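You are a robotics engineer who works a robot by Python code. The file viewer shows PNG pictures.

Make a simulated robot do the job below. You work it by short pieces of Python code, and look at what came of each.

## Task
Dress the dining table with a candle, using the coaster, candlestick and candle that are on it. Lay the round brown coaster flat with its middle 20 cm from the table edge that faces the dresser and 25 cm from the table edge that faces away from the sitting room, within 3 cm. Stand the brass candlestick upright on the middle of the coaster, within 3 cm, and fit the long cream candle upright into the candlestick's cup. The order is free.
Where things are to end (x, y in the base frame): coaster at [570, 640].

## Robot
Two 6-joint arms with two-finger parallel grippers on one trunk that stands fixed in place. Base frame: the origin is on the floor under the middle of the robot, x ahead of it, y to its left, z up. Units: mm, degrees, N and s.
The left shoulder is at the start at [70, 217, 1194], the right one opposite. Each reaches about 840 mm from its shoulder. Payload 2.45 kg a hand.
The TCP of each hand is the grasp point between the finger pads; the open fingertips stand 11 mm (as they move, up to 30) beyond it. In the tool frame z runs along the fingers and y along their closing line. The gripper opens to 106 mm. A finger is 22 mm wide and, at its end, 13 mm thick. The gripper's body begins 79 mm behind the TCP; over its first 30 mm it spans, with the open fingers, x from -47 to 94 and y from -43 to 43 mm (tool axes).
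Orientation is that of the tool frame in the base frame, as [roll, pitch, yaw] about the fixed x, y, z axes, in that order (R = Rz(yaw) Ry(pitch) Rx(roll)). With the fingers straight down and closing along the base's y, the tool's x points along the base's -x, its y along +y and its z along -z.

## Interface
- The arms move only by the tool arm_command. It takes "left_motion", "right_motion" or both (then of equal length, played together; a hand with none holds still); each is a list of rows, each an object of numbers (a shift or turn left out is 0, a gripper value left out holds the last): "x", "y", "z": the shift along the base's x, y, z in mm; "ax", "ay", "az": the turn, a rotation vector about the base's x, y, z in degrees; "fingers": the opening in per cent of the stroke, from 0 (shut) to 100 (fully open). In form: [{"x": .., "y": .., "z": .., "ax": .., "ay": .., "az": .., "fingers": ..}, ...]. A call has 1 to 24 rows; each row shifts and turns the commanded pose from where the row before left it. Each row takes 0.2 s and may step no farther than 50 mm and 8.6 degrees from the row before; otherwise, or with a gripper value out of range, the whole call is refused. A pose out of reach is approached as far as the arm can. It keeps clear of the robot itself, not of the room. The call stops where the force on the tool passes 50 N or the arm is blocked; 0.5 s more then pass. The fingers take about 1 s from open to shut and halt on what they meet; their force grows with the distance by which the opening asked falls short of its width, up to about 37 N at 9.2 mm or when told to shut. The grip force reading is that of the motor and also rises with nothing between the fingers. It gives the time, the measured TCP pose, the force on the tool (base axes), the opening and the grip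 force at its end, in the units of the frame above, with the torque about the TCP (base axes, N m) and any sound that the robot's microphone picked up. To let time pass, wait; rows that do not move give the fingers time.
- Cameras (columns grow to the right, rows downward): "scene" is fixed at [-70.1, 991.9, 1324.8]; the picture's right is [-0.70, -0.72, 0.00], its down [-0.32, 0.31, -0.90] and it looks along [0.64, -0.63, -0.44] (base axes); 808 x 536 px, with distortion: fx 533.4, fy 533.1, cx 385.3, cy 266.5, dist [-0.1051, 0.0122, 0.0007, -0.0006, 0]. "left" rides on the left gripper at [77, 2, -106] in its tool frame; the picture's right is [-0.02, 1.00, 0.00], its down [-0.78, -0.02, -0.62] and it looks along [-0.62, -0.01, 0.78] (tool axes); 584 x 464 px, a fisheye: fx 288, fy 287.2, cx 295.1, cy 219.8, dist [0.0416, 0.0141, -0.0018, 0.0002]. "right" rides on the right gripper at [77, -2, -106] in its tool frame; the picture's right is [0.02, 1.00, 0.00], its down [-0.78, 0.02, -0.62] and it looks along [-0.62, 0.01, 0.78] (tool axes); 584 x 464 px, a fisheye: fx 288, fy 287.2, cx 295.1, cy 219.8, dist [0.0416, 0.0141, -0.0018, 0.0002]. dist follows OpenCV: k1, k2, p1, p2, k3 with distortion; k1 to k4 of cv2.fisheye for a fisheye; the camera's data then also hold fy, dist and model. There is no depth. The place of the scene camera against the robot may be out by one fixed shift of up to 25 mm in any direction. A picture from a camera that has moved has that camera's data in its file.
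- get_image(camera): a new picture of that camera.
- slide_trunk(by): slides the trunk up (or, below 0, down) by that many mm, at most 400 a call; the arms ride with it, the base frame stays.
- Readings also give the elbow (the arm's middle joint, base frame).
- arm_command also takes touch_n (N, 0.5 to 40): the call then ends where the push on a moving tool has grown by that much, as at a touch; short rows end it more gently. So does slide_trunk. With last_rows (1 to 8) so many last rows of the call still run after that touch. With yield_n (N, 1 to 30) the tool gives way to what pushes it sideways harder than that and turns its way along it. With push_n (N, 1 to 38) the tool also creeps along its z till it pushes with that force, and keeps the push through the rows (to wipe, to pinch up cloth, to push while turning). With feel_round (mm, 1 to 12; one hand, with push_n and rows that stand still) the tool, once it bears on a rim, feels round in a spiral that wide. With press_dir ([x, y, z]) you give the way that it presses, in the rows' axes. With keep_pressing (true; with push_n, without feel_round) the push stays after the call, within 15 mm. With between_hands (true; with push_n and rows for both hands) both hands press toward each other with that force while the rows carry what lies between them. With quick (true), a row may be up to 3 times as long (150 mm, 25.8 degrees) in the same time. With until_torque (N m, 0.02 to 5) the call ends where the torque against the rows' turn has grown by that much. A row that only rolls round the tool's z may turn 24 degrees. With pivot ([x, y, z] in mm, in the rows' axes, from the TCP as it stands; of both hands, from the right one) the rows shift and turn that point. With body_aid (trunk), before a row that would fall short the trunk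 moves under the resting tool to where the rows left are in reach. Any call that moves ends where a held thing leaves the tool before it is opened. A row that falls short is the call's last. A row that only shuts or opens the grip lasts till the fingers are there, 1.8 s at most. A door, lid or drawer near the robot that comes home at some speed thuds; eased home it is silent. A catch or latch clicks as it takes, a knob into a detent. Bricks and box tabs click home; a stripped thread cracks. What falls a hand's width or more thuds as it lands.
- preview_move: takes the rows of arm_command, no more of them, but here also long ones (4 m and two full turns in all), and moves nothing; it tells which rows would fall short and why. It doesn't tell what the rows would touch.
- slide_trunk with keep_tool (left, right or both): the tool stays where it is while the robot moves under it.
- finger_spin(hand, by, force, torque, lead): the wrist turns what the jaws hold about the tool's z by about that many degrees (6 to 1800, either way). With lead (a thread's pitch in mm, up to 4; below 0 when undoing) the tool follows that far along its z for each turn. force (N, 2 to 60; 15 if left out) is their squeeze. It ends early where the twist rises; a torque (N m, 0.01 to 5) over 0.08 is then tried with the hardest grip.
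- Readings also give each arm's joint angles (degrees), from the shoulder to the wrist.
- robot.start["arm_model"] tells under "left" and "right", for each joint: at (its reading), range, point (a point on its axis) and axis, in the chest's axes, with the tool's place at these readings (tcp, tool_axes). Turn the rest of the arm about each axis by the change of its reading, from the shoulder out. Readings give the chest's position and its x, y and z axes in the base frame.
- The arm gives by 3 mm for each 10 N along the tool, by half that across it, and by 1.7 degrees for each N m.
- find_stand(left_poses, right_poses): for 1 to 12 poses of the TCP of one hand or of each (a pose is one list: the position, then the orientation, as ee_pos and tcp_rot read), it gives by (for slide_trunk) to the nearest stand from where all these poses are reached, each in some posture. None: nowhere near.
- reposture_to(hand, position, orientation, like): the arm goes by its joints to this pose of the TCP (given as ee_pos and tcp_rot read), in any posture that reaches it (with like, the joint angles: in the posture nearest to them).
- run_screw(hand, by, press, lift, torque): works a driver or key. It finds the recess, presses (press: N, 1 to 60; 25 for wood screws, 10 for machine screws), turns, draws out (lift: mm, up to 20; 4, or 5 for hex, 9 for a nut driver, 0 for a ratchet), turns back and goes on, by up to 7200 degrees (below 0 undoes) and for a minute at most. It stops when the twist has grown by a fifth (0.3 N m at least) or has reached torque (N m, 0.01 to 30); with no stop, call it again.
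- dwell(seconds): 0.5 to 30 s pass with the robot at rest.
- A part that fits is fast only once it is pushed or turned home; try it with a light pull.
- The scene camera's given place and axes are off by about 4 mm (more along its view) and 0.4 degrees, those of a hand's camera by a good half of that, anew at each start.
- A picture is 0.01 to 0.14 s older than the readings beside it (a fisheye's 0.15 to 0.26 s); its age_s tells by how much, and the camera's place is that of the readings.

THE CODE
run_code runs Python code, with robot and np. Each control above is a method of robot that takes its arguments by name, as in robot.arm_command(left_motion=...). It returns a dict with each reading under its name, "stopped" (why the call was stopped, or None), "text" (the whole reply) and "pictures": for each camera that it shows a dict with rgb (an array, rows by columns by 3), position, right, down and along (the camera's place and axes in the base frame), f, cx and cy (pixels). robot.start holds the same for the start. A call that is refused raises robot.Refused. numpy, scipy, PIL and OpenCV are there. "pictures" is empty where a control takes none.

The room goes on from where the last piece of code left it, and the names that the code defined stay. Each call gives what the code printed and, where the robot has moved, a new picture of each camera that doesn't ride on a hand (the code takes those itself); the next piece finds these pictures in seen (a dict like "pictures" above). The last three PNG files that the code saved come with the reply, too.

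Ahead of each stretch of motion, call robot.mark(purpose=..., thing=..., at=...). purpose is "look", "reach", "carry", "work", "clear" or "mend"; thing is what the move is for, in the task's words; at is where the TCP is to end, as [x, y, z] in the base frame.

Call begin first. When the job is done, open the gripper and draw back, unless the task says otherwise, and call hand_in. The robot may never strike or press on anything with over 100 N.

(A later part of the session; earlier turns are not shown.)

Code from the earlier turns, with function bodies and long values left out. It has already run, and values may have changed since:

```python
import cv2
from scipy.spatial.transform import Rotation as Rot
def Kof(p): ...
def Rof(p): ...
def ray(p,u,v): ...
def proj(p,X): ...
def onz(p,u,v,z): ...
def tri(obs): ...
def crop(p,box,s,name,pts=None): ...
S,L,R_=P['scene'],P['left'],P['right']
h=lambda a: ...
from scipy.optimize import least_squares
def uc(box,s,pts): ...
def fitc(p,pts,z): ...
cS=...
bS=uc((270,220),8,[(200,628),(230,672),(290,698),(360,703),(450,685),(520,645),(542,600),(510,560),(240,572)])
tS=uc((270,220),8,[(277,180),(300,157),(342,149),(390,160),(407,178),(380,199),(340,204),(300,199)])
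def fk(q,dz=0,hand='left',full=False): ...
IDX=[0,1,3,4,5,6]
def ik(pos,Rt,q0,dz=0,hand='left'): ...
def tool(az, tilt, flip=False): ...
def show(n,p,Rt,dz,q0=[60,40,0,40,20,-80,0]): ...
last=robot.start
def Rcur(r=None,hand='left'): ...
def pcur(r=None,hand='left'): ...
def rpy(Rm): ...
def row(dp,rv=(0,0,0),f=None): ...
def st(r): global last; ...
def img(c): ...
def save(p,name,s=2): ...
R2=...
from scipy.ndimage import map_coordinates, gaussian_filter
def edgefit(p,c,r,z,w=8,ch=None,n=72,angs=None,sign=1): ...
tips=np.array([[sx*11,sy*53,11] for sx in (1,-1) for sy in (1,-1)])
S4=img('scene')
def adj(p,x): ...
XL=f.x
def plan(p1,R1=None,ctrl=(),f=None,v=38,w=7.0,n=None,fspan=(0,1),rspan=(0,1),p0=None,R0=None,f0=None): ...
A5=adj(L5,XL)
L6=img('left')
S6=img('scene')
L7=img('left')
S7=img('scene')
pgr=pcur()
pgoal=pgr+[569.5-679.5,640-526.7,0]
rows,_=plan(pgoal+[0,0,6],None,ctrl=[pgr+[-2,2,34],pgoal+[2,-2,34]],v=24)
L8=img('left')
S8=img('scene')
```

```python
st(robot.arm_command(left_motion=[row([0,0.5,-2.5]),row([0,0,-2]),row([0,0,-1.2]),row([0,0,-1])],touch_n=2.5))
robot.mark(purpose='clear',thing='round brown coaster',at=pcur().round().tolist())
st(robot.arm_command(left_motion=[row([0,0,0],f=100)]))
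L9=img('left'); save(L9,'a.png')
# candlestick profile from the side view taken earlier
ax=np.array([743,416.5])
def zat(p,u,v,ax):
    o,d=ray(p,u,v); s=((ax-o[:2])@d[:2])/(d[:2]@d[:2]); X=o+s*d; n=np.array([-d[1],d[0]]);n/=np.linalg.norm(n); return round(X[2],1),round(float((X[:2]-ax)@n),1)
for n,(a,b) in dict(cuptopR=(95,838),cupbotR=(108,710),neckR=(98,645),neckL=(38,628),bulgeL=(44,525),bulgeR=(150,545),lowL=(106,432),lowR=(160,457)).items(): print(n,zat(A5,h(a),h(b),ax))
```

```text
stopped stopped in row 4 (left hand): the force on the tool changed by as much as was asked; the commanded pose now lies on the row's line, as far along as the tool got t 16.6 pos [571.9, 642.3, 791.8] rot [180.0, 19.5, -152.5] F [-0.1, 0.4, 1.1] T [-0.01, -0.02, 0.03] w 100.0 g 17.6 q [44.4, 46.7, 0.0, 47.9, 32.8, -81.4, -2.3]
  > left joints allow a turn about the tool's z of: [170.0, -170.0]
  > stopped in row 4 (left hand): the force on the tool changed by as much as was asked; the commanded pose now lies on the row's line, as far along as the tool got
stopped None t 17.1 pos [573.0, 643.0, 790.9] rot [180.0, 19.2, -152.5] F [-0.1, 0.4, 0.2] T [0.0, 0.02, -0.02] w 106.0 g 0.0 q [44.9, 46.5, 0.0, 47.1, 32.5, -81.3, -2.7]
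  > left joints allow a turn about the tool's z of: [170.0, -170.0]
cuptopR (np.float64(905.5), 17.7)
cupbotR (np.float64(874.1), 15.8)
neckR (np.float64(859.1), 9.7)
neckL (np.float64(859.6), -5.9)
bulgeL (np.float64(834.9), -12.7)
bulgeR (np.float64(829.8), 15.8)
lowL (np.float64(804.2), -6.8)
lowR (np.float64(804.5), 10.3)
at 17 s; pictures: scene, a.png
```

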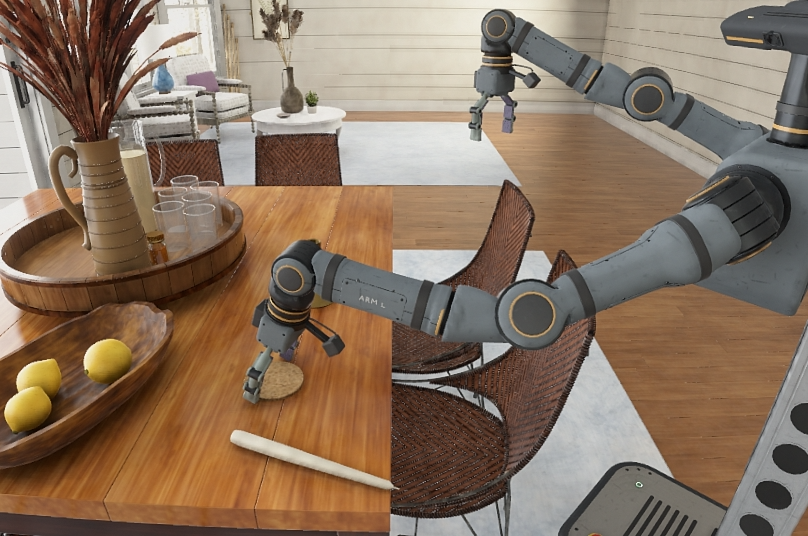

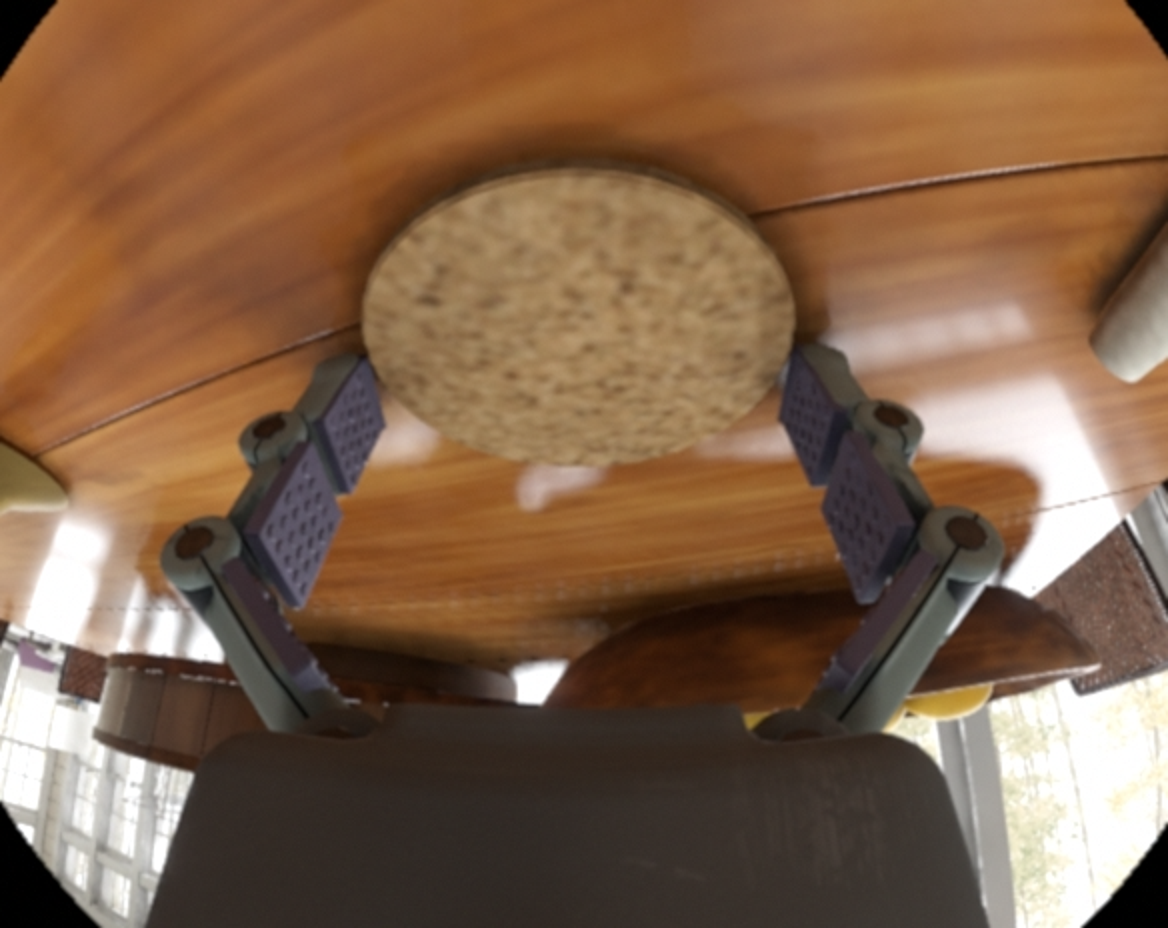

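```python
Rs=tool(20,35); cup=np.array([743.5,417,888]); ps=cup-14*Rs[:,2]; pre=ps-62*Rs[:,2]
rows,poses=plan(pre,Rs,ctrl=[pcur()+[0,0,110],[655,470,968]],f=66,fspan=(.25,.9),rspan=(.12,1),v=42)
for p,Rr in poses: print(p,p+Rr@[11,-45,27])
pv=robot.preview_move(left_motion=rows+[row(ps-pre)])['text']; print(pv)
if 'every row is in reach' in pv:
    robot.mark(purpose='reach',thing='brass candlestick',at=ps.round().tolist())
    st(robot.arm_command(left_motion=rows))
    L10=img('left'); save(L10,'a.png'); S10=img('scene'); crop(S10,(210,200,380,420),5,'b.png')
```

```text
[573.5 642.  805.5] [592.9 601.4 776.4]
[578.1 632.4 837.2] [597.6 591.8 808.1]
[589.  609.9 870.6] [608.8 569.4 841.6]
[603.3 580.9 897.3] [623.4 540.5 868.3]
[619.7 548.5 918.2] [640.  508.2 889.3]
[637.5 514.2 934.3] [658.1 473.9 905.5]
[656.5 478.7 945.9] [677.4 438.5 917.2]
[676.9 442.7 952.3] [698.  402.5 923.7]
[694.4 414.1 952.4] [715.8 374.  923.9]
[702.5 402.1 950.3] [724.  362.  921.8]
every row is in reach
stopped None t 19.7 pos [700.3, 402.7, 952.4] rot [179.9, 34.9, -159.9] F [-0.1, 0.0, 0.8] T [-0.02, 0.02, -0.01] w 70.6 g 0.0 q [54.4, 20.0, 0.0, 74.3, 7.2, -94.8, 10.2]
  > left joints allow a turn about the tool's z of: [180.0, -160.0]
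at 20 s; pictures: scene, a.png, b.png
```

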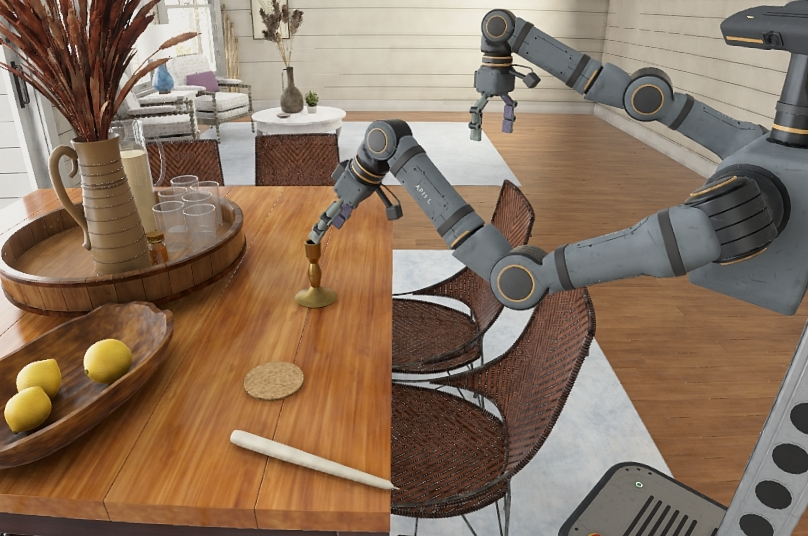

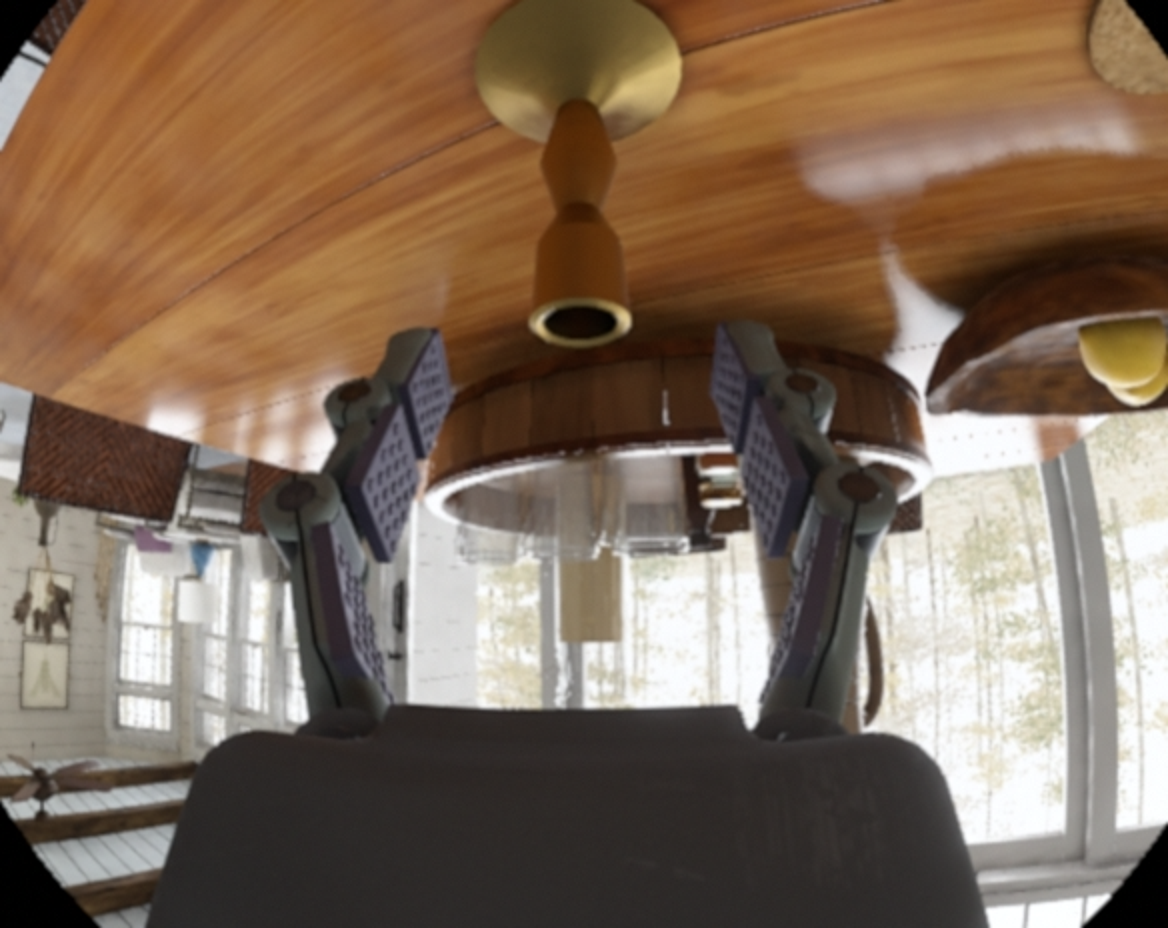

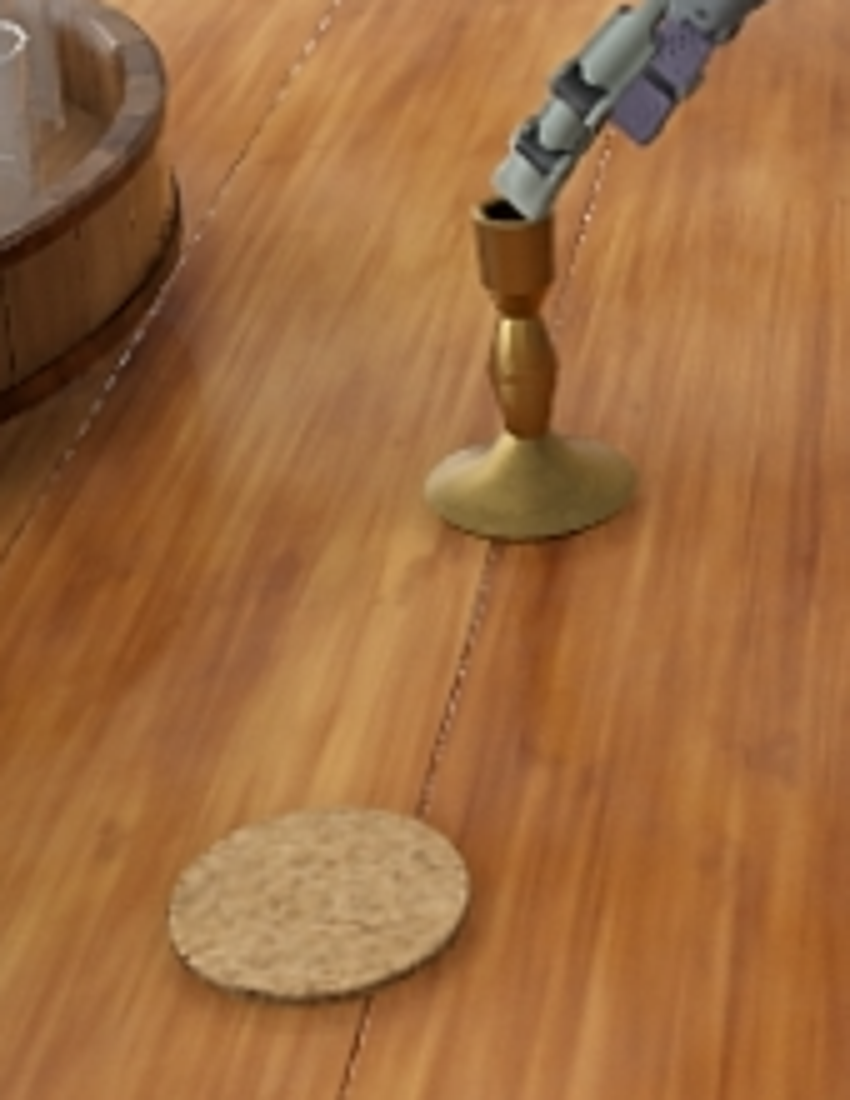

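```python
L10=img('left'); A10=adj(L10,XL)
crop(L10,(255,130,325,180),16,'a.png')
print(tri([(A10,h(580.5),h(323)),(adj(L,XL),h(619),h(537)),(R_,h(1012),h(358)),(R2,h(1082),h(429))]))
rim=[(h(a),h(b)) for a,b in [(528,324),(580,297),(633,321),(581,348)]]
bore=[(h(a),h(b)) for a,b in [(544,324),(580,306),(617,322),(581,340)]]
base=[(h(a),h(b)) for a,b in [(475,68),(490,111),(530,140),(625,137),(665,110),(682,68),(668,27),(636,0),(518,0),(488,28)]]
for z in (902,904,906): print(z,fitc(A10,rim,z),fitc(A10,bore,z))
for z in (774,777,780): print(z,fitc(A10,base,z))
print(edgefit(S10,(560,640),50,779)[:3], edgefit(S4,(666,526),50,779)[:3],edgefit(S,(597,468),50,779)[:3])
print(L10['position'],pcur()+Rcur()@[77.3,2.4,-104.4])
```

```text
(array([741.5, 416. , 904.5]), [np.float64(1.4), np.float64(0.9), np.float64(1.5), np.float64(0.6)])
902 (array([749.8, 418.6]), np.float64(35.9), np.float64(0.3)) (array([749.3, 418.5]), np.float64(24.4), np.float64(0.1))
904 (array([746.3, 417.5]), np.float64(35.2), np.float64(0.3)) (array([745.8, 417.3]), np.float64(23.9), np.float64(0.1))
906 (array([742.7, 416.3]), np.float64(34.4), np.float64(0.3)) (array([742.2, 416.1]), np.float64(23.4), np.float64(0.1))
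774 (array([747.9, 417.2]), np.float64(92.3), np.float64(1.1))
777 (array([745.7, 416.5]), np.float64(91.0), np.float64(1.0))
780 (array([743.5, 415.8]), np.float64(89.7), np.float64(1.0))
(array([555.9, 639.3]), np.float64(99.9), 0.62) (array([666.1, 525.8]), np.float64(100.7), 0.8) (array([596.9, 468.2]), np.float64(101.4), 1.0)
[584.5 361.  993.8] [583.9 362.5 993.8]
at 20 s; pictures: a.png
```

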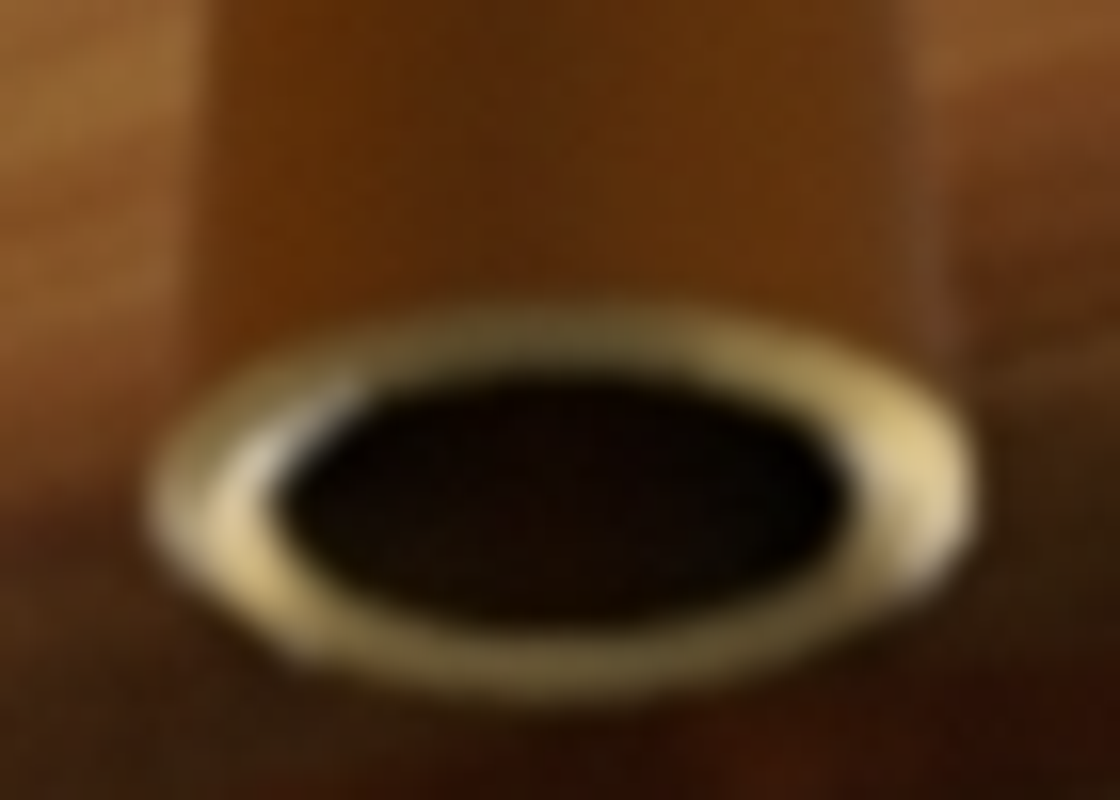

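```python
cup=np.array([743.5,416.8,889]); ps=cup-14*Rs[:,2]
rows,_=plan(ps,Rs,f=48,v=22)
st(robot.arm_command(left_motion=rows+[row([0,0,0],f=36),row([0,0,0],f=20),row([0,0,0],f=20)]))
L11=img('left'); save(L11,'a.png'); S11=img('scene'); crop(S11,(260,190,380,320),8,'b.png')
```

```text
stopped None t 22.7 pos [737.5, 412.5, 900.1] rot [-179.7, 35.3, -159.7] F [0.4, 2.1, -0.3] T [0.03, -0.02, 0.04] w 31.4 g 34.4 q [56.2, 18.3, 0.0, 60.4, 5.7, -82.4, 9.1]
  > left joints allow a turn about the tool's z of: [180.0, -160.0]
at 23 s; pictures: scene, a.png, b.png
```

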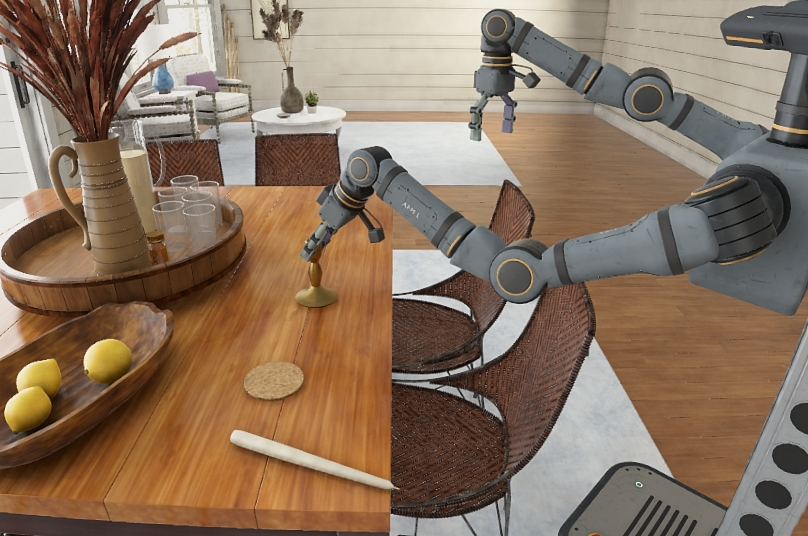

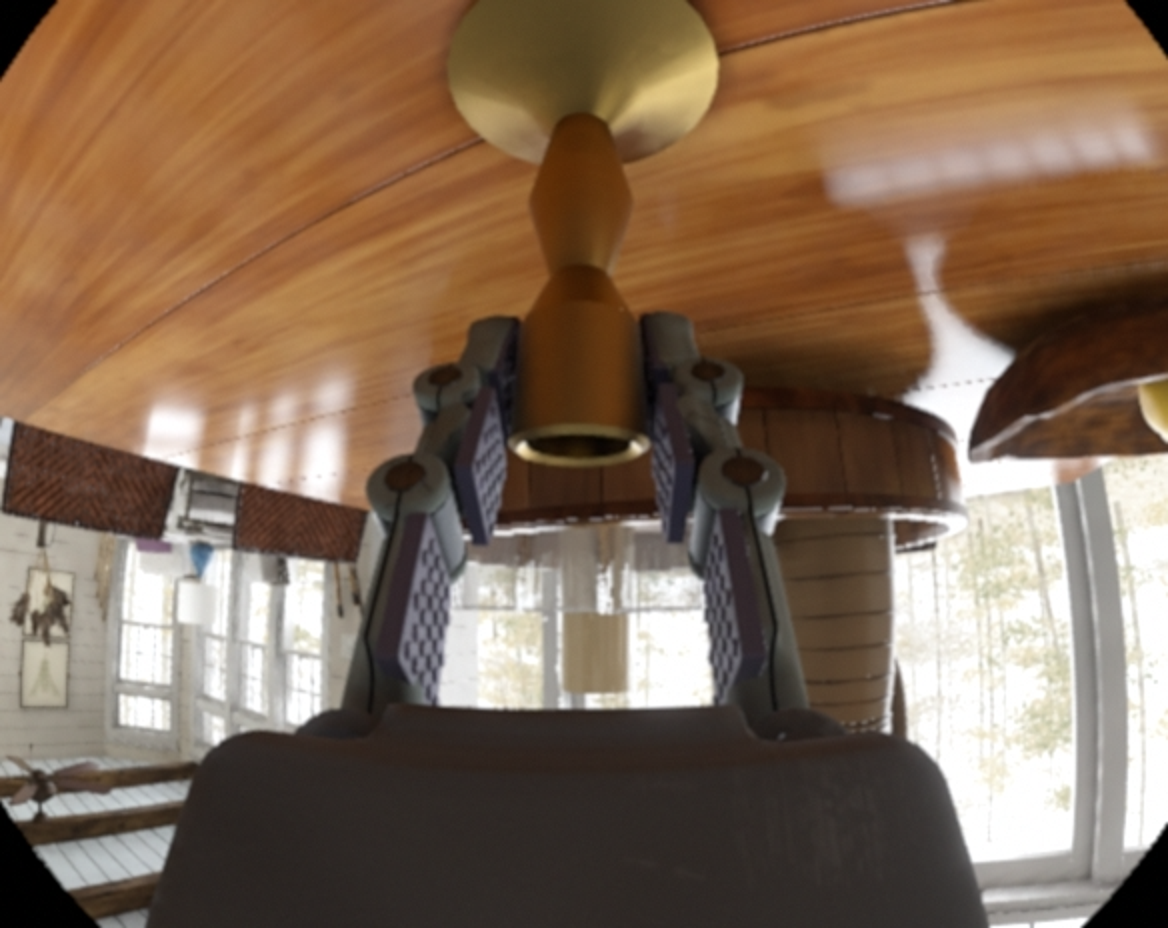

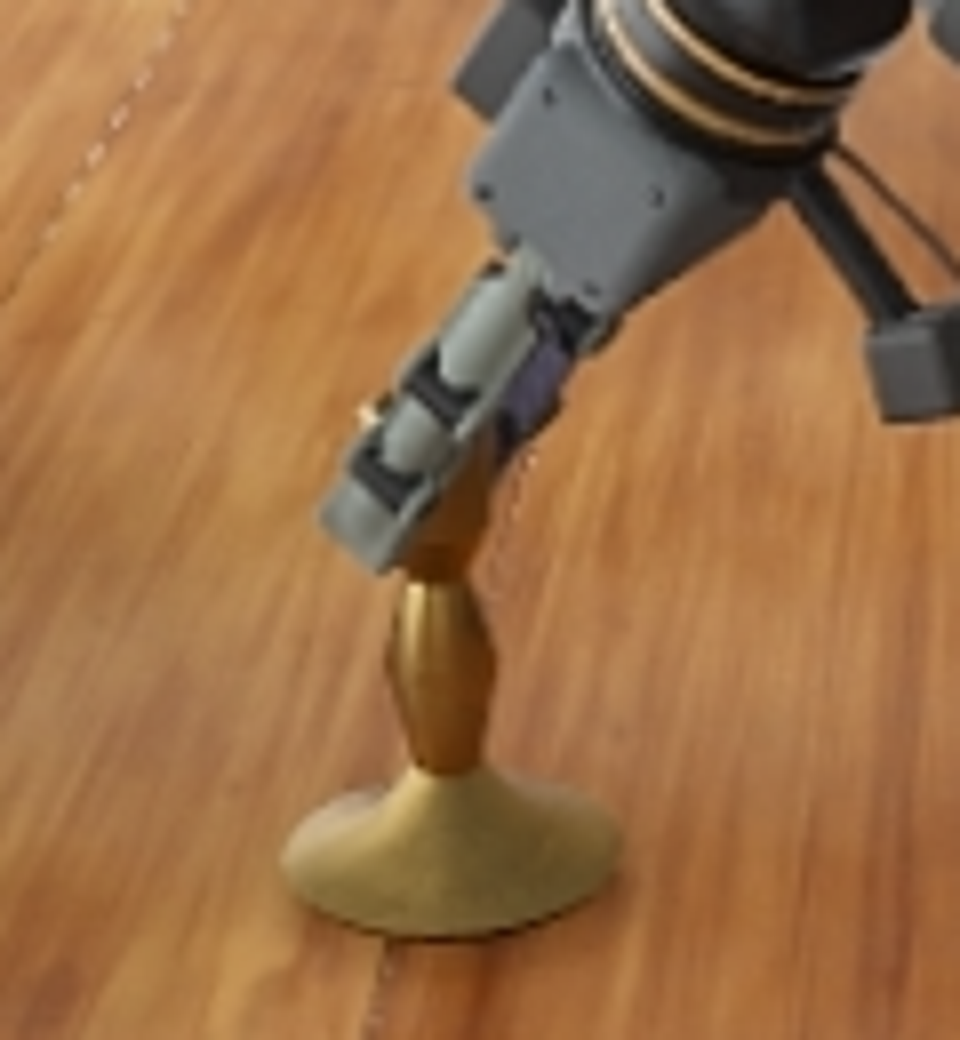

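```python
p_s=pcur(); R_s=Rcur(); off=np.array([743.8,416.2,p_s[2]])-p_s
Rz=Rot.from_euler('z',14,degrees=True).as_matrix()
pdown=np.array([569.5,640,p_s[2]+5])-Rz@off
rows,poses=plan(pdown+[0,0,12],Rz@R_s,ctrl=[p_s+[-3,3,58],pdown+[3,-3,62]],v=34,rspan=(.1,.9))
pv=robot.preview_move(left_motion=rows)['text']; print(pv,len(rows))
robot.mark(purpose='carry',thing='brass candlestick',at=pdown.round().tolist())
st(robot.arm_command(left_motion=rows))
L12=img('left'); save(L12,'a.png'); S12=img('scene'); crop(S12,(200,240,340,420),6,'b.png')
```

```text
every row is in reach 11
stopped None t 25.5 pos [563.5, 637.1, 916.0] rot [-179.8, 34.9, -146.2] F [-0.3, 0.4, -3.8] T [0.01, 0.01, 0.0] w 31.4 g 34.6 q [30.2, 61.8, 0.0, 77.6, 44.0, -80.7, 20.2]
  > left joints allow a turn about the tool's z of: [190.0, -150.0]
at 26 s; pictures: scene, a.png, b.png
```

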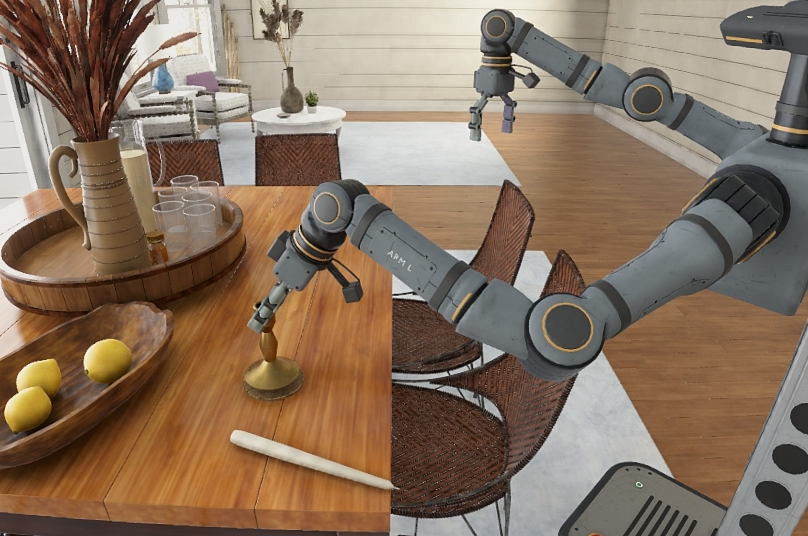

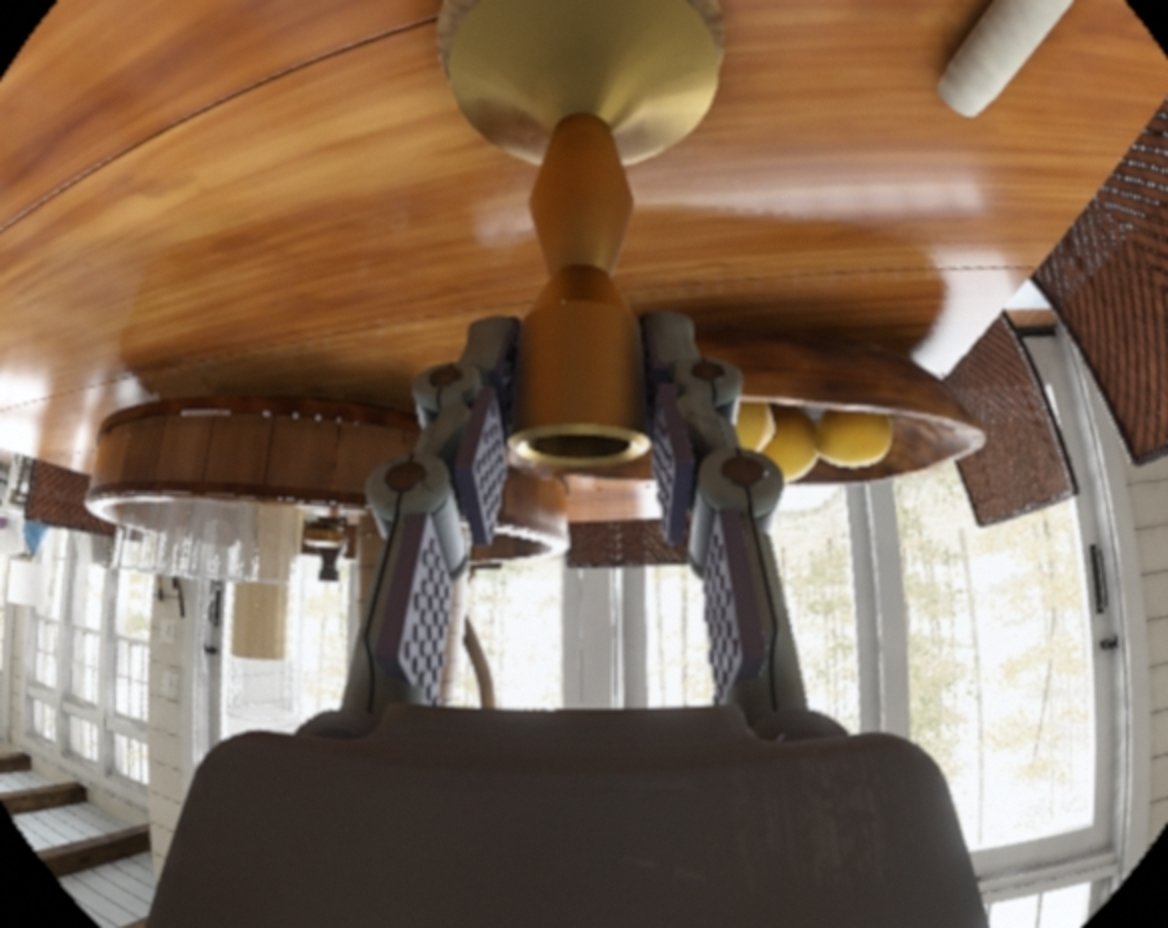

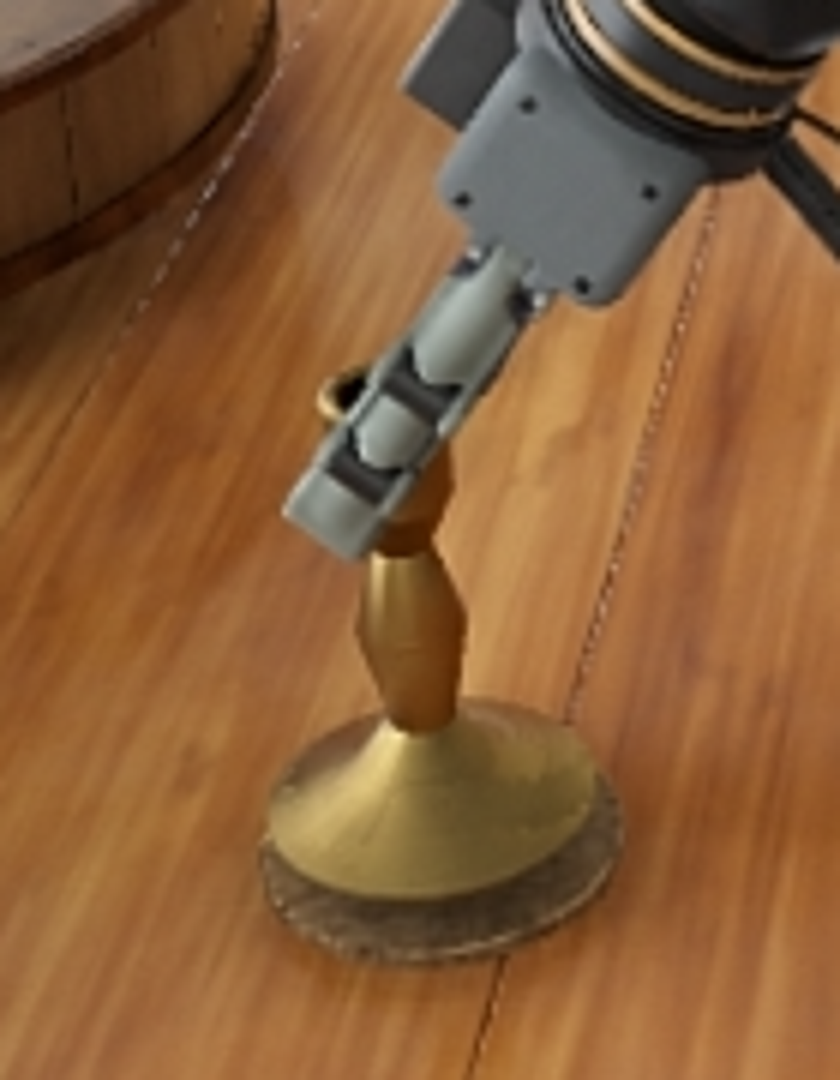

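```python
st(robot.arm_command(left_motion=[row([0.3,-0.5,-4.5]),row([0,0,-4])]+[row([0,0,-1.5]) for i in range(5)],touch_n=4.5))
p_set=pcur(); R_set=Rcur()
if last['stopped'] and last['left_wrist_force'][2]>-1.8:
    robot.mark(purpose='clear',thing='brass candlestick',at=pcur().round().tolist())
    st(robot.arm_command(left_motion=[row([0,0,0],f=52)]))
L13=img('left'); save(L13,'a.png'); S13=img('scene'); crop(S13,(200,240,410,510),4,'b.png')
crop(L12,(455,0,555,70),10,'c.png')
print('stick at',p_set+R_set@R_s.T@off)
```

```text
stopped stopped in row 7 (left hand): the force on the tool changed by as much as was asked; the commanded pose now lies on the row's line, as far along as the tool got t 27.4 pos [565.5, 634.5, 905.7] rot [-179.8, 35.2, -145.6] F [-0.7, 0.4, -2.2] T [-0.03, 0.03, 0.0] w 31.4 g 34.6 q [28.7, 61.4, 0.0, 77.9, 43.4, -79.4, 21.4]
  > left joints allow a turn about the tool's z of: [190.0, -150.0]
  > stopped in row 7 (left hand): the force on the tool changed by as much as was asked; the commanded pose now lies on the row's line, as far along as the tool got
stick at [570.7 639.6 905.7]
at 27 s; pictures: scene, a.png, b.png, c.png
```

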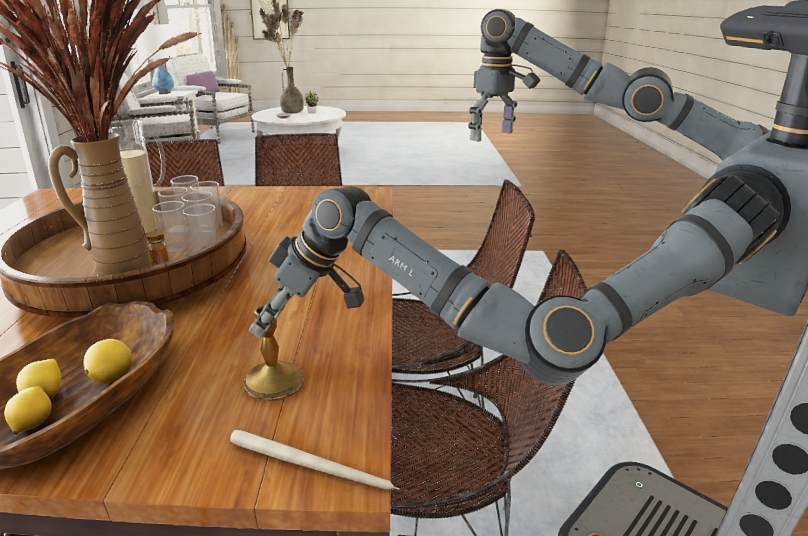

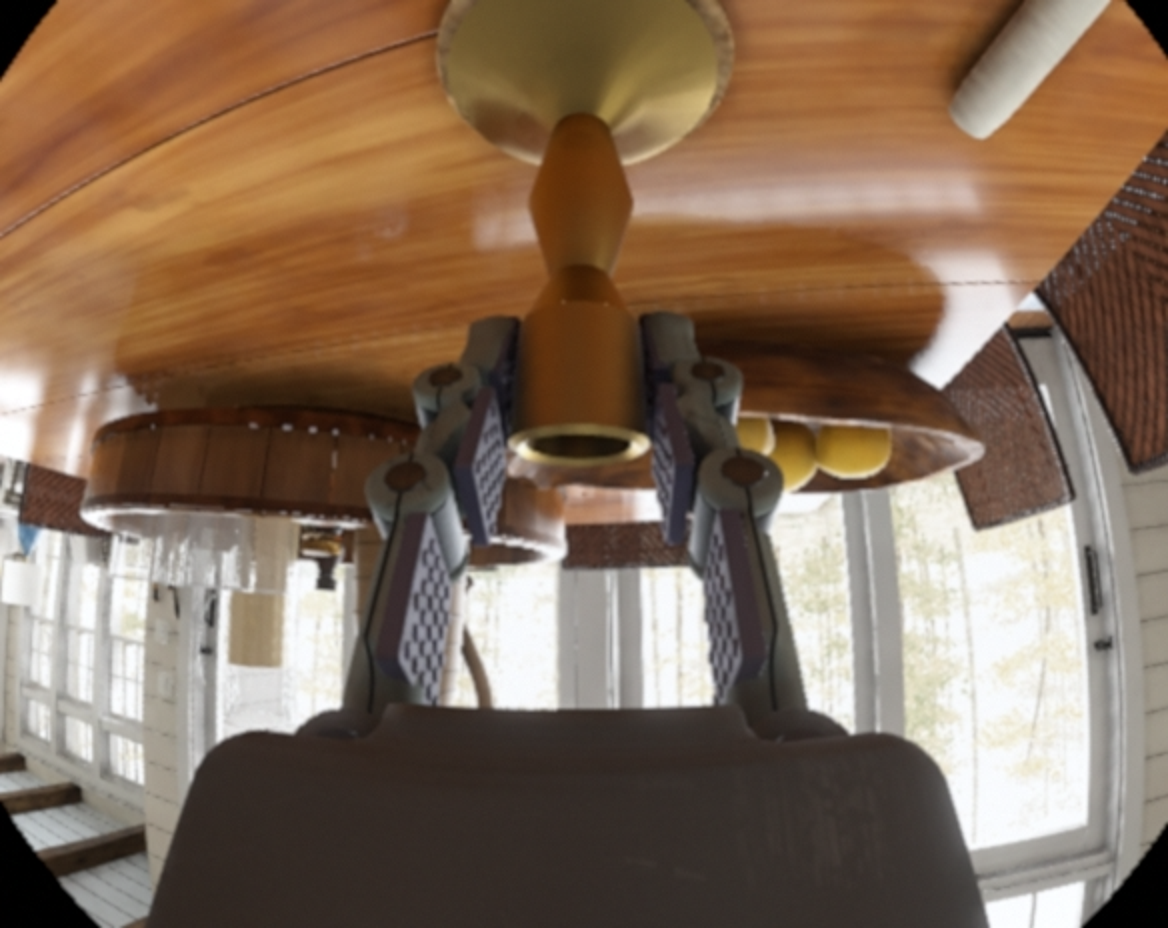

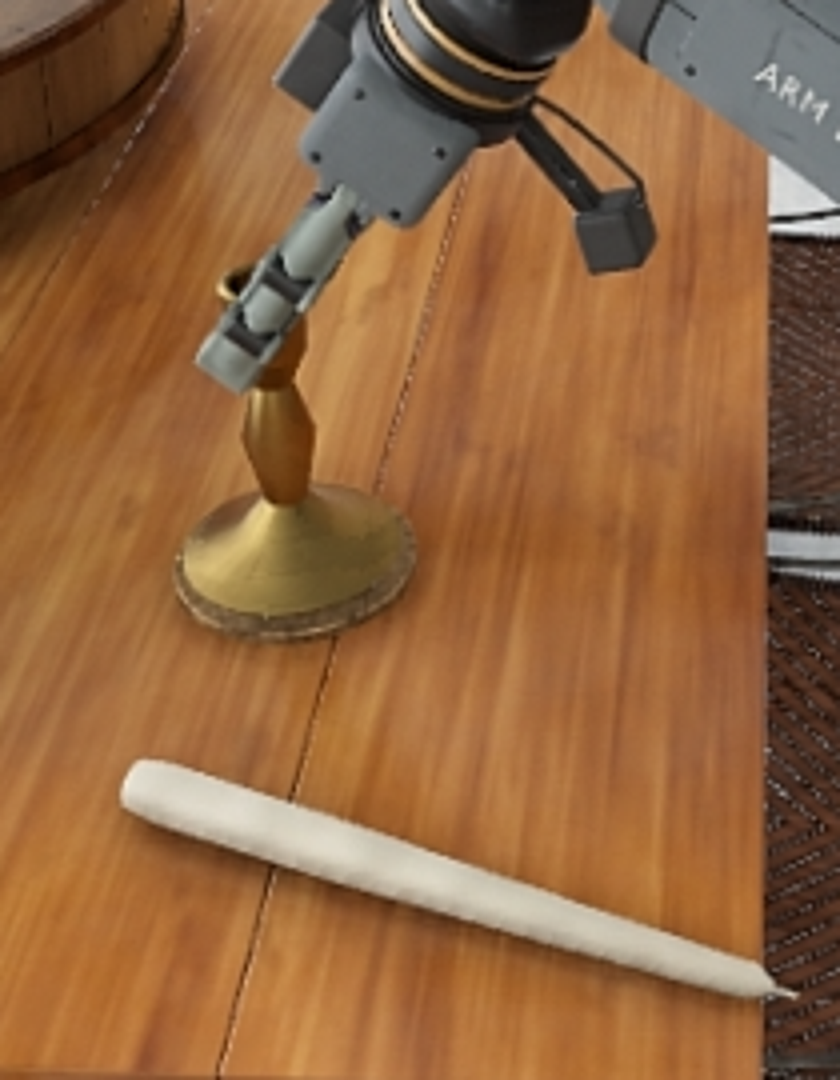

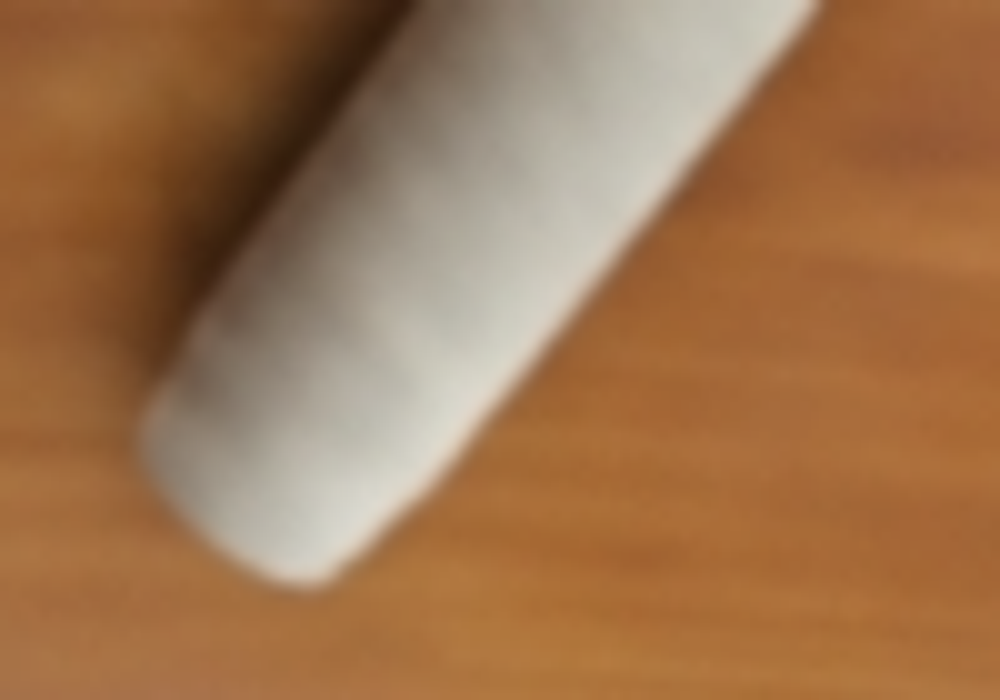

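```python
# scene camera correction from known places
cS2=uc((250,300),12,[(186,350),(250,265),(400,190),(560,166),(700,195),(790,255),(817,320),(760,415),(620,488),(460,507),(300,475),(215,410)])
cS3=uc((210,200),5,[(168,912),(200,855),(270,815),(350,806),(425,825),(470,885),(440,950),(370,988),(300,998),(220,980)])
def resid(x):
    q=adj(S,x); r=[]
    for pts,c,z in [(cS,(608.8,464.7),779),(cS2,(679.6,526.6),779),(cS3,(569.7,640),779),(tS,(743.5,416.5),905.3),(bS,(743.5,416.5),777)]:
        r+=list(fitc(q,pts,z)[0]-c)
    return np.r_[r,x[:3]/10,x[3:]/.4]
f=least_squares(resid,np.zeros(6),diff_step=None,x_scale=[1,1,1,.1,.1,.1],jac='3-point',method='trf'); print(f.x,f.fun[:10])
J=np.array([(resid(np.eye(6)[i]*s)-resid(-np.eye(6)[i]*s))/(2*s) for i,s in enumerate([2,2,2,.1,.1,.1])]).T
XS=-np.linalg.lstsq(J,resid(np.zeros(6)),rcond=None)[0]; print(XS,resid(XS)[:10])
AS=adj(S,XS); AL=adj(L,XL)
for n,p,box,s,pb,pt_ in [('S',AS,(220,410),8,(108,208),(1345,600)),('L',AL,(400,45),8,(372,908),(183,180))]:
    b=onz(p,*uc(box,s,[pb])[0],785.5); t=onz(p,*uc(box,s,[pt_])[0],780); print(n,b,t,np.degrees(np.arctan2(*(b-t)[1::-1])),np.linalg.norm(b-t))
print('L12',onz(adj(L12,XL),*uc((455,0),10,[(240,500)])[0],785.5))
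# candle's profile
b=onz(AS,*uc((220,410),8,[(108,208)])[0],785.5); t=onz(AS,*uc((220,410),8,[(1345,600)])[0],780); u=(t-b)/np.linalg.norm(t-b)
lab=cv2.cvtColor(S['rgb'],cv2.COLOR_RGB2LAB).astype(float)
for s_ in (3,8,15,25,40,60,80,100,130,160,200,225):
    c=b+u*s_; n=np.cross(u,c-AS['position']); n/=np.linalg.norm(n); rr=np.linspace(-18,18,181); uv=proj(AS,c+rr[:,None]*n)
    v=map_coordinates(lab[...,1],[uv[:,1],uv[:,0]],order=1); m=rr[v<(v.min()+min(v[0],v[-1]))/2]; print(s_,round(m.max()-m.min(),1),round((m.max()+m.min())/2,1))
```

```text
[ -5.4 -12.8  -9.5  -0.4  -0.    0.2] [ 0.4  1.  -0.8 -1.3 -0.5  0.3 -0.4  0.4  1.2 -0.3]
[ -5.5 -12.8  -9.4  -0.4  -0.    0.2] [ 0.3  1.1 -0.9 -1.2 -0.6  0.4 -0.6  0.6  1.  -0.1]
S [492.7 761.  785.5] [278.8 658.2 780. ] 25.6500781463614 237.42137289661713
L [491.6 758.2 785.5] [280.2 655.8 780. ] 25.85927422200733 234.91536823131653
L12 [492.2 761.  785.5]
3 18.8 0.2
8 20.4 0.6
15 21.4 0.3
25 21.4 0.1
40 21.8 0.1
60 21.0 0.1
80 20.2 0.1
100 20.0 -0.2
130 18.0 -0.4
160 16.4 -0.2
200 13.4 -0.3
225 12.2 -0.7
at 27 s; pictures: none, as the robot has not moved
```

```python
cb=np.array([492.4,760.5,785.]); azc=25.7; dc=np.array([np.cos(np.radians(azc)),np.sin(np.radians(azc)),0])
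GL=80
gp=cb-GL*dc; gp[2]=784.3
Rp=tool(azc,0); pp=gp+[0,0,21.5]
CUP=np.array([570.3,639.8,910.3])
def handpts():
    g=[]
    for z in np.arange(-79,31,10):
        for x in (-14,14):
            for y in (-36,36): g.append((x,y,z))
    for z in np.arange(-260,-78,15):
        for x in (-55,0,50):
            for y in (-45,0,45): g.append((x,y,z))
    for z in (-135,-90):
        for y in (-20,20): g+= [(110,y,z),(65,y,z)]
    return np.array(g,float)
HP=handpts(); CP=np.array([(x,0,21.5) for x in np.arange(-GL,171,10)],float)
def dstick(X):
    r=np.linalg.norm(X[:,:2]-CUP[:2],axis=1); return np.hypot(np.maximum(r-17,0),np.maximum(X[:,2]-CUP[2],0)).min()
def check(poses,q,held=True):
    for p,Rr in poses:
        q,e=ik(p,Rr,q,-109); pts=fk(q,-109,full=True)[2]; H=p+HP@Rr.T; C=p+CP@Rr.T
        fa=np.linspace(pts[3],pts[5],15)
        print(p,q[IDX].round(),e,'el',pts[3].round(),'hand-stick %.0f hz %.0f'%(dstick(H),H[:,2].min()),'cand-stick %.0f cz %.0f c-arm %.0f'%(dstick(C),C[:,2].min(),np.linalg.norm(C[:,None]-fa,axis=2).min()) if held else '')
    return q
qp=show('pick',pp,Rp,-109)
Ri=tool(56,90,True); pi_=CUP+[0,0,GL+15]-21.5*Ri[:,2]
print(Rot.from_matrix(Ri@Rp.T).magnitude()*57.3)
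rows,poses=plan(pi_,Ri,ctrl=[pp+[0,0,200],pi_+[-60,30,40]],p0=pp+[0,0,0],R0=Rp,w=8.2,rspan=(.04,.97))
print(len(rows)); check(poses,qp)
```

```text
pick [ 60.5  56.6   0.   21.2  24.3 -93.6 -25.5] 0.0 elbow [ 227.4  465.9 1029.6] wrist [ 420.3  725.8 1022.8]
158.71272293745326
22
[420.4 725.7 819. ] [ 60.  57.  23.  25. -96. -25.] 0.0 el [ 225.  467. 1030.] hand-stick 89 hz 798 cand-stick 127 cz 798 c-arm 238
[421.3 724.9 843. ] [  59.   57.   30.   23. -100.  -26.] 0.0 el [ 223.  468. 1027.] hand-stick 83 hz 820 cand-stick 122 cz 820 c-arm 234
[423.2 723.1 867.6] [  57.   57.   37.   19. -104.  -29.] 0.0 el [ 224.  466. 1021.] hand-stick 76 hz 841 cand-stick 115 cz 842 c-arm 227
[426.  720.6 890.2] [  56.   56.   43.   14. -107.  -34.] 0.0 el [ 226.  463. 1016.] hand-stick 74 hz 860 cand-stick 106 cz 862 c-arm 223
[429.6 717.2 910.7] [  55.   54.   48.    8. -110.  -39.] 0.0 el [ 230.  459. 1010.] hand-stick 76 hz 878 cand-stick 97 cz 879 c-arm 221
[434.1 713.2 929.3] [  54.   53.   53.    3. -111.  -44.] 0.0 el [ 233.  455. 1004.] hand-stick 80 hz 893 cand-stick 88 cz 893 c-arm 220
[439.2 708.6 946. ] [  53.   52.   58.   -2. -112.  -50.] 0.0 el [235. 451. 997.] hand-stick 86 hz 908 cand-stick 79 cz 906 c-arm 221
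[445.1 703.5 960.8] [  51.   50.   63.   -7. -112.  -56.] 0.0 el [237. 447. 989.] hand-stick 91 hz 921 cand-stick 70 cz 916 c-arm 223
[451.5 698.  973.8] [  49.   49.   67.  -12. -112.  -62.] 0.0 el [237. 443. 980.] hand-stick 97 hz 933 cand-stick 63 cz 925 c-arm 225
[458.5 692.1 985. ] [  47.   48.   72.  -15. -111.  -68.] 0.0 el [235. 439. 971.] hand-stick 103 hz 944 cand-stick 57 cz 932 c-arm 228
[465.9 685.8 994.6] [  44.   47.   76.  -19. -109.  -73.] 0.0 el [232. 436. 961.] hand-stick 107 hz 954 cand-stick 52 cz 937 c-arm 231
[ 473.8  679.4 1002.5] [  42.   47.   80.  -22. -107.  -79.] 0.0 el [227. 434. 952.] hand-stick 110 hz 962 cand-stick 48 cz 941 c-arm 233
[ 482.1  672.9 1008.8] [  38.   47.   84.  -24. -104.  -83.] 0.0 el [221. 433. 943.] hand-stick 111 hz 970 cand-stick 45 cz 943 c-arm 236
[ 490.6  666.2 1013.6] [  35.   47.   88.  -25. -100.  -88.] 0.0 el [212. 434. 934.] hand-stick 111 hz 976 cand-stick 42 cz 944 c-arm 237
[ 499.3  659.6 1016.9] [ 32.  47.  91. -26. -97. -92.] 0.0 el [201. 436. 928.] hand-stick 109 hz 974 cand-stick 39 cz 944 c-arm 239
[ 508.2  653.1 1018.8] [ 28.  48.  94. -26. -93. -95.] 0.0 el [189. 439. 923.] hand-stick 107 hz 971 cand-stick 36 cz 944 c-arm 239
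[ 517.3  646.8 1019.3] [ 24.  50.  97. -25. -88. -98.] 0.0 el [175. 445. 921.] hand-stick 103 hz 967 cand-stick 33 cz 942 c-arm 239
[ 526.3  640.7 1018.5] [  20.   52.   99.  -24.  -84. -100.] 0.0 el [160. 452. 923.] hand-stick 100 hz 963 cand-stick 29 cz 940 c-arm 239
[ 535.4  634.9 1016.3] [  15.   55.  101.  -23.  -79. -102.] 0.0 el [144. 462. 928.] hand-stick 96 hz 960 cand-stick 26 cz 936 c-arm 239
[ 544.3  629.5 1013. ] [  11.   59.  102.  -21.  -73. -103.] 0.0 el [129. 472. 939.] hand-stick 92 hz 956 cand-stick 22 cz 933 c-arm 239
[ 551.4  625.6 1009.5] [   7.   62.  103.  -20.  -69. -103.] 0.0 el [117. 481. 951.] hand-stick 86 hz 954 cand-stick 19 cz 929 c-arm 239
[ 558.3  622.  1005.3] [   8.   60.  102.  -22.  -67. -105.] 0.0 el [121. 474. 940.] hand-stick 83 hz 950 cand-stick 15 cz 925 c-arm 239
at 27 s; pictures: none, as the robot has not moved
```

```python
ppre=pp+[0,0,40]
rowsA,poses=plan(ppre,Rp,ctrl=[pcur()+[-10,-10,75],[455,690,985]],p0=pcur()-[0,0,.7],f=50,f0=55,rspan=(.03,.75),v=36,w=6)
check(poses,last['left_joint angles'],held=False)
print(robot.preview_move(left_motion=rowsA+[row([0,0,-40])])['text'])
```

```text
[563.5 633.6 915.2] [ 32.  60.  76.  42. -83.  19.] 0.0 el [175. 475. 974.] hand-stick 19 hz 890 
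[556.7 634.4 932. ] [ 39.  58.  73.  40. -90.  14.] 0.0 el [193. 470. 981.] hand-stick 20 hz 907 
[543.5 639.5 947.3] [ 47.  56.  67.  38. -98.   8.] 0.0 el [211. 465. 993.] hand-stick 21 hz 922 
[526.3 648.4 955.8] [  53.   55.   61.   34. -104.    2.] 0.0 el [ 224.  462. 1007.] hand-stick 30 hz 931 
[506.6 660.2 956.8] [  59.   55.   54.   30. -108.   -5.] 0.0 el [ 233.  460. 1022.] hand-stick 32 hz 933 
[485.7 673.9 949.8] [  64.   54.   46.   25. -110.  -12.] 0.0 el [ 240.  459. 1036.] hand-stick 42 hz 927 
[464.8 688.6 934. ] [  71.   54.   35.   17. -110.  -19.] 0.0 el [ 247.  457. 1055.] hand-stick 63 hz 912 
[446.1 703.  910. ] [  72.   55.   29.   16. -107.  -23.] 0.0 el [ 243.  460. 1059.] hand-stick 86 hz 889 
[431.8 714.9 881.6] [  66.   57.   29.   21. -104.  -23.] 0.0 el [ 231.  467. 1045.] hand-stick 90 hz 861 
[423.3 722.8 856.9] [  63.   58.   27.   23. -101.  -24.] 0.0 el [ 225.  469. 1039.] hand-stick 89 hz 836 
[420.3 725.8 845.8] [ 62.  58.  26.  23. -99. -25.] 0.0 el [ 225.  469. 1037.] hand-stick 91 hz 825 
every row is in reach
at 27 s; pictures: scene
```

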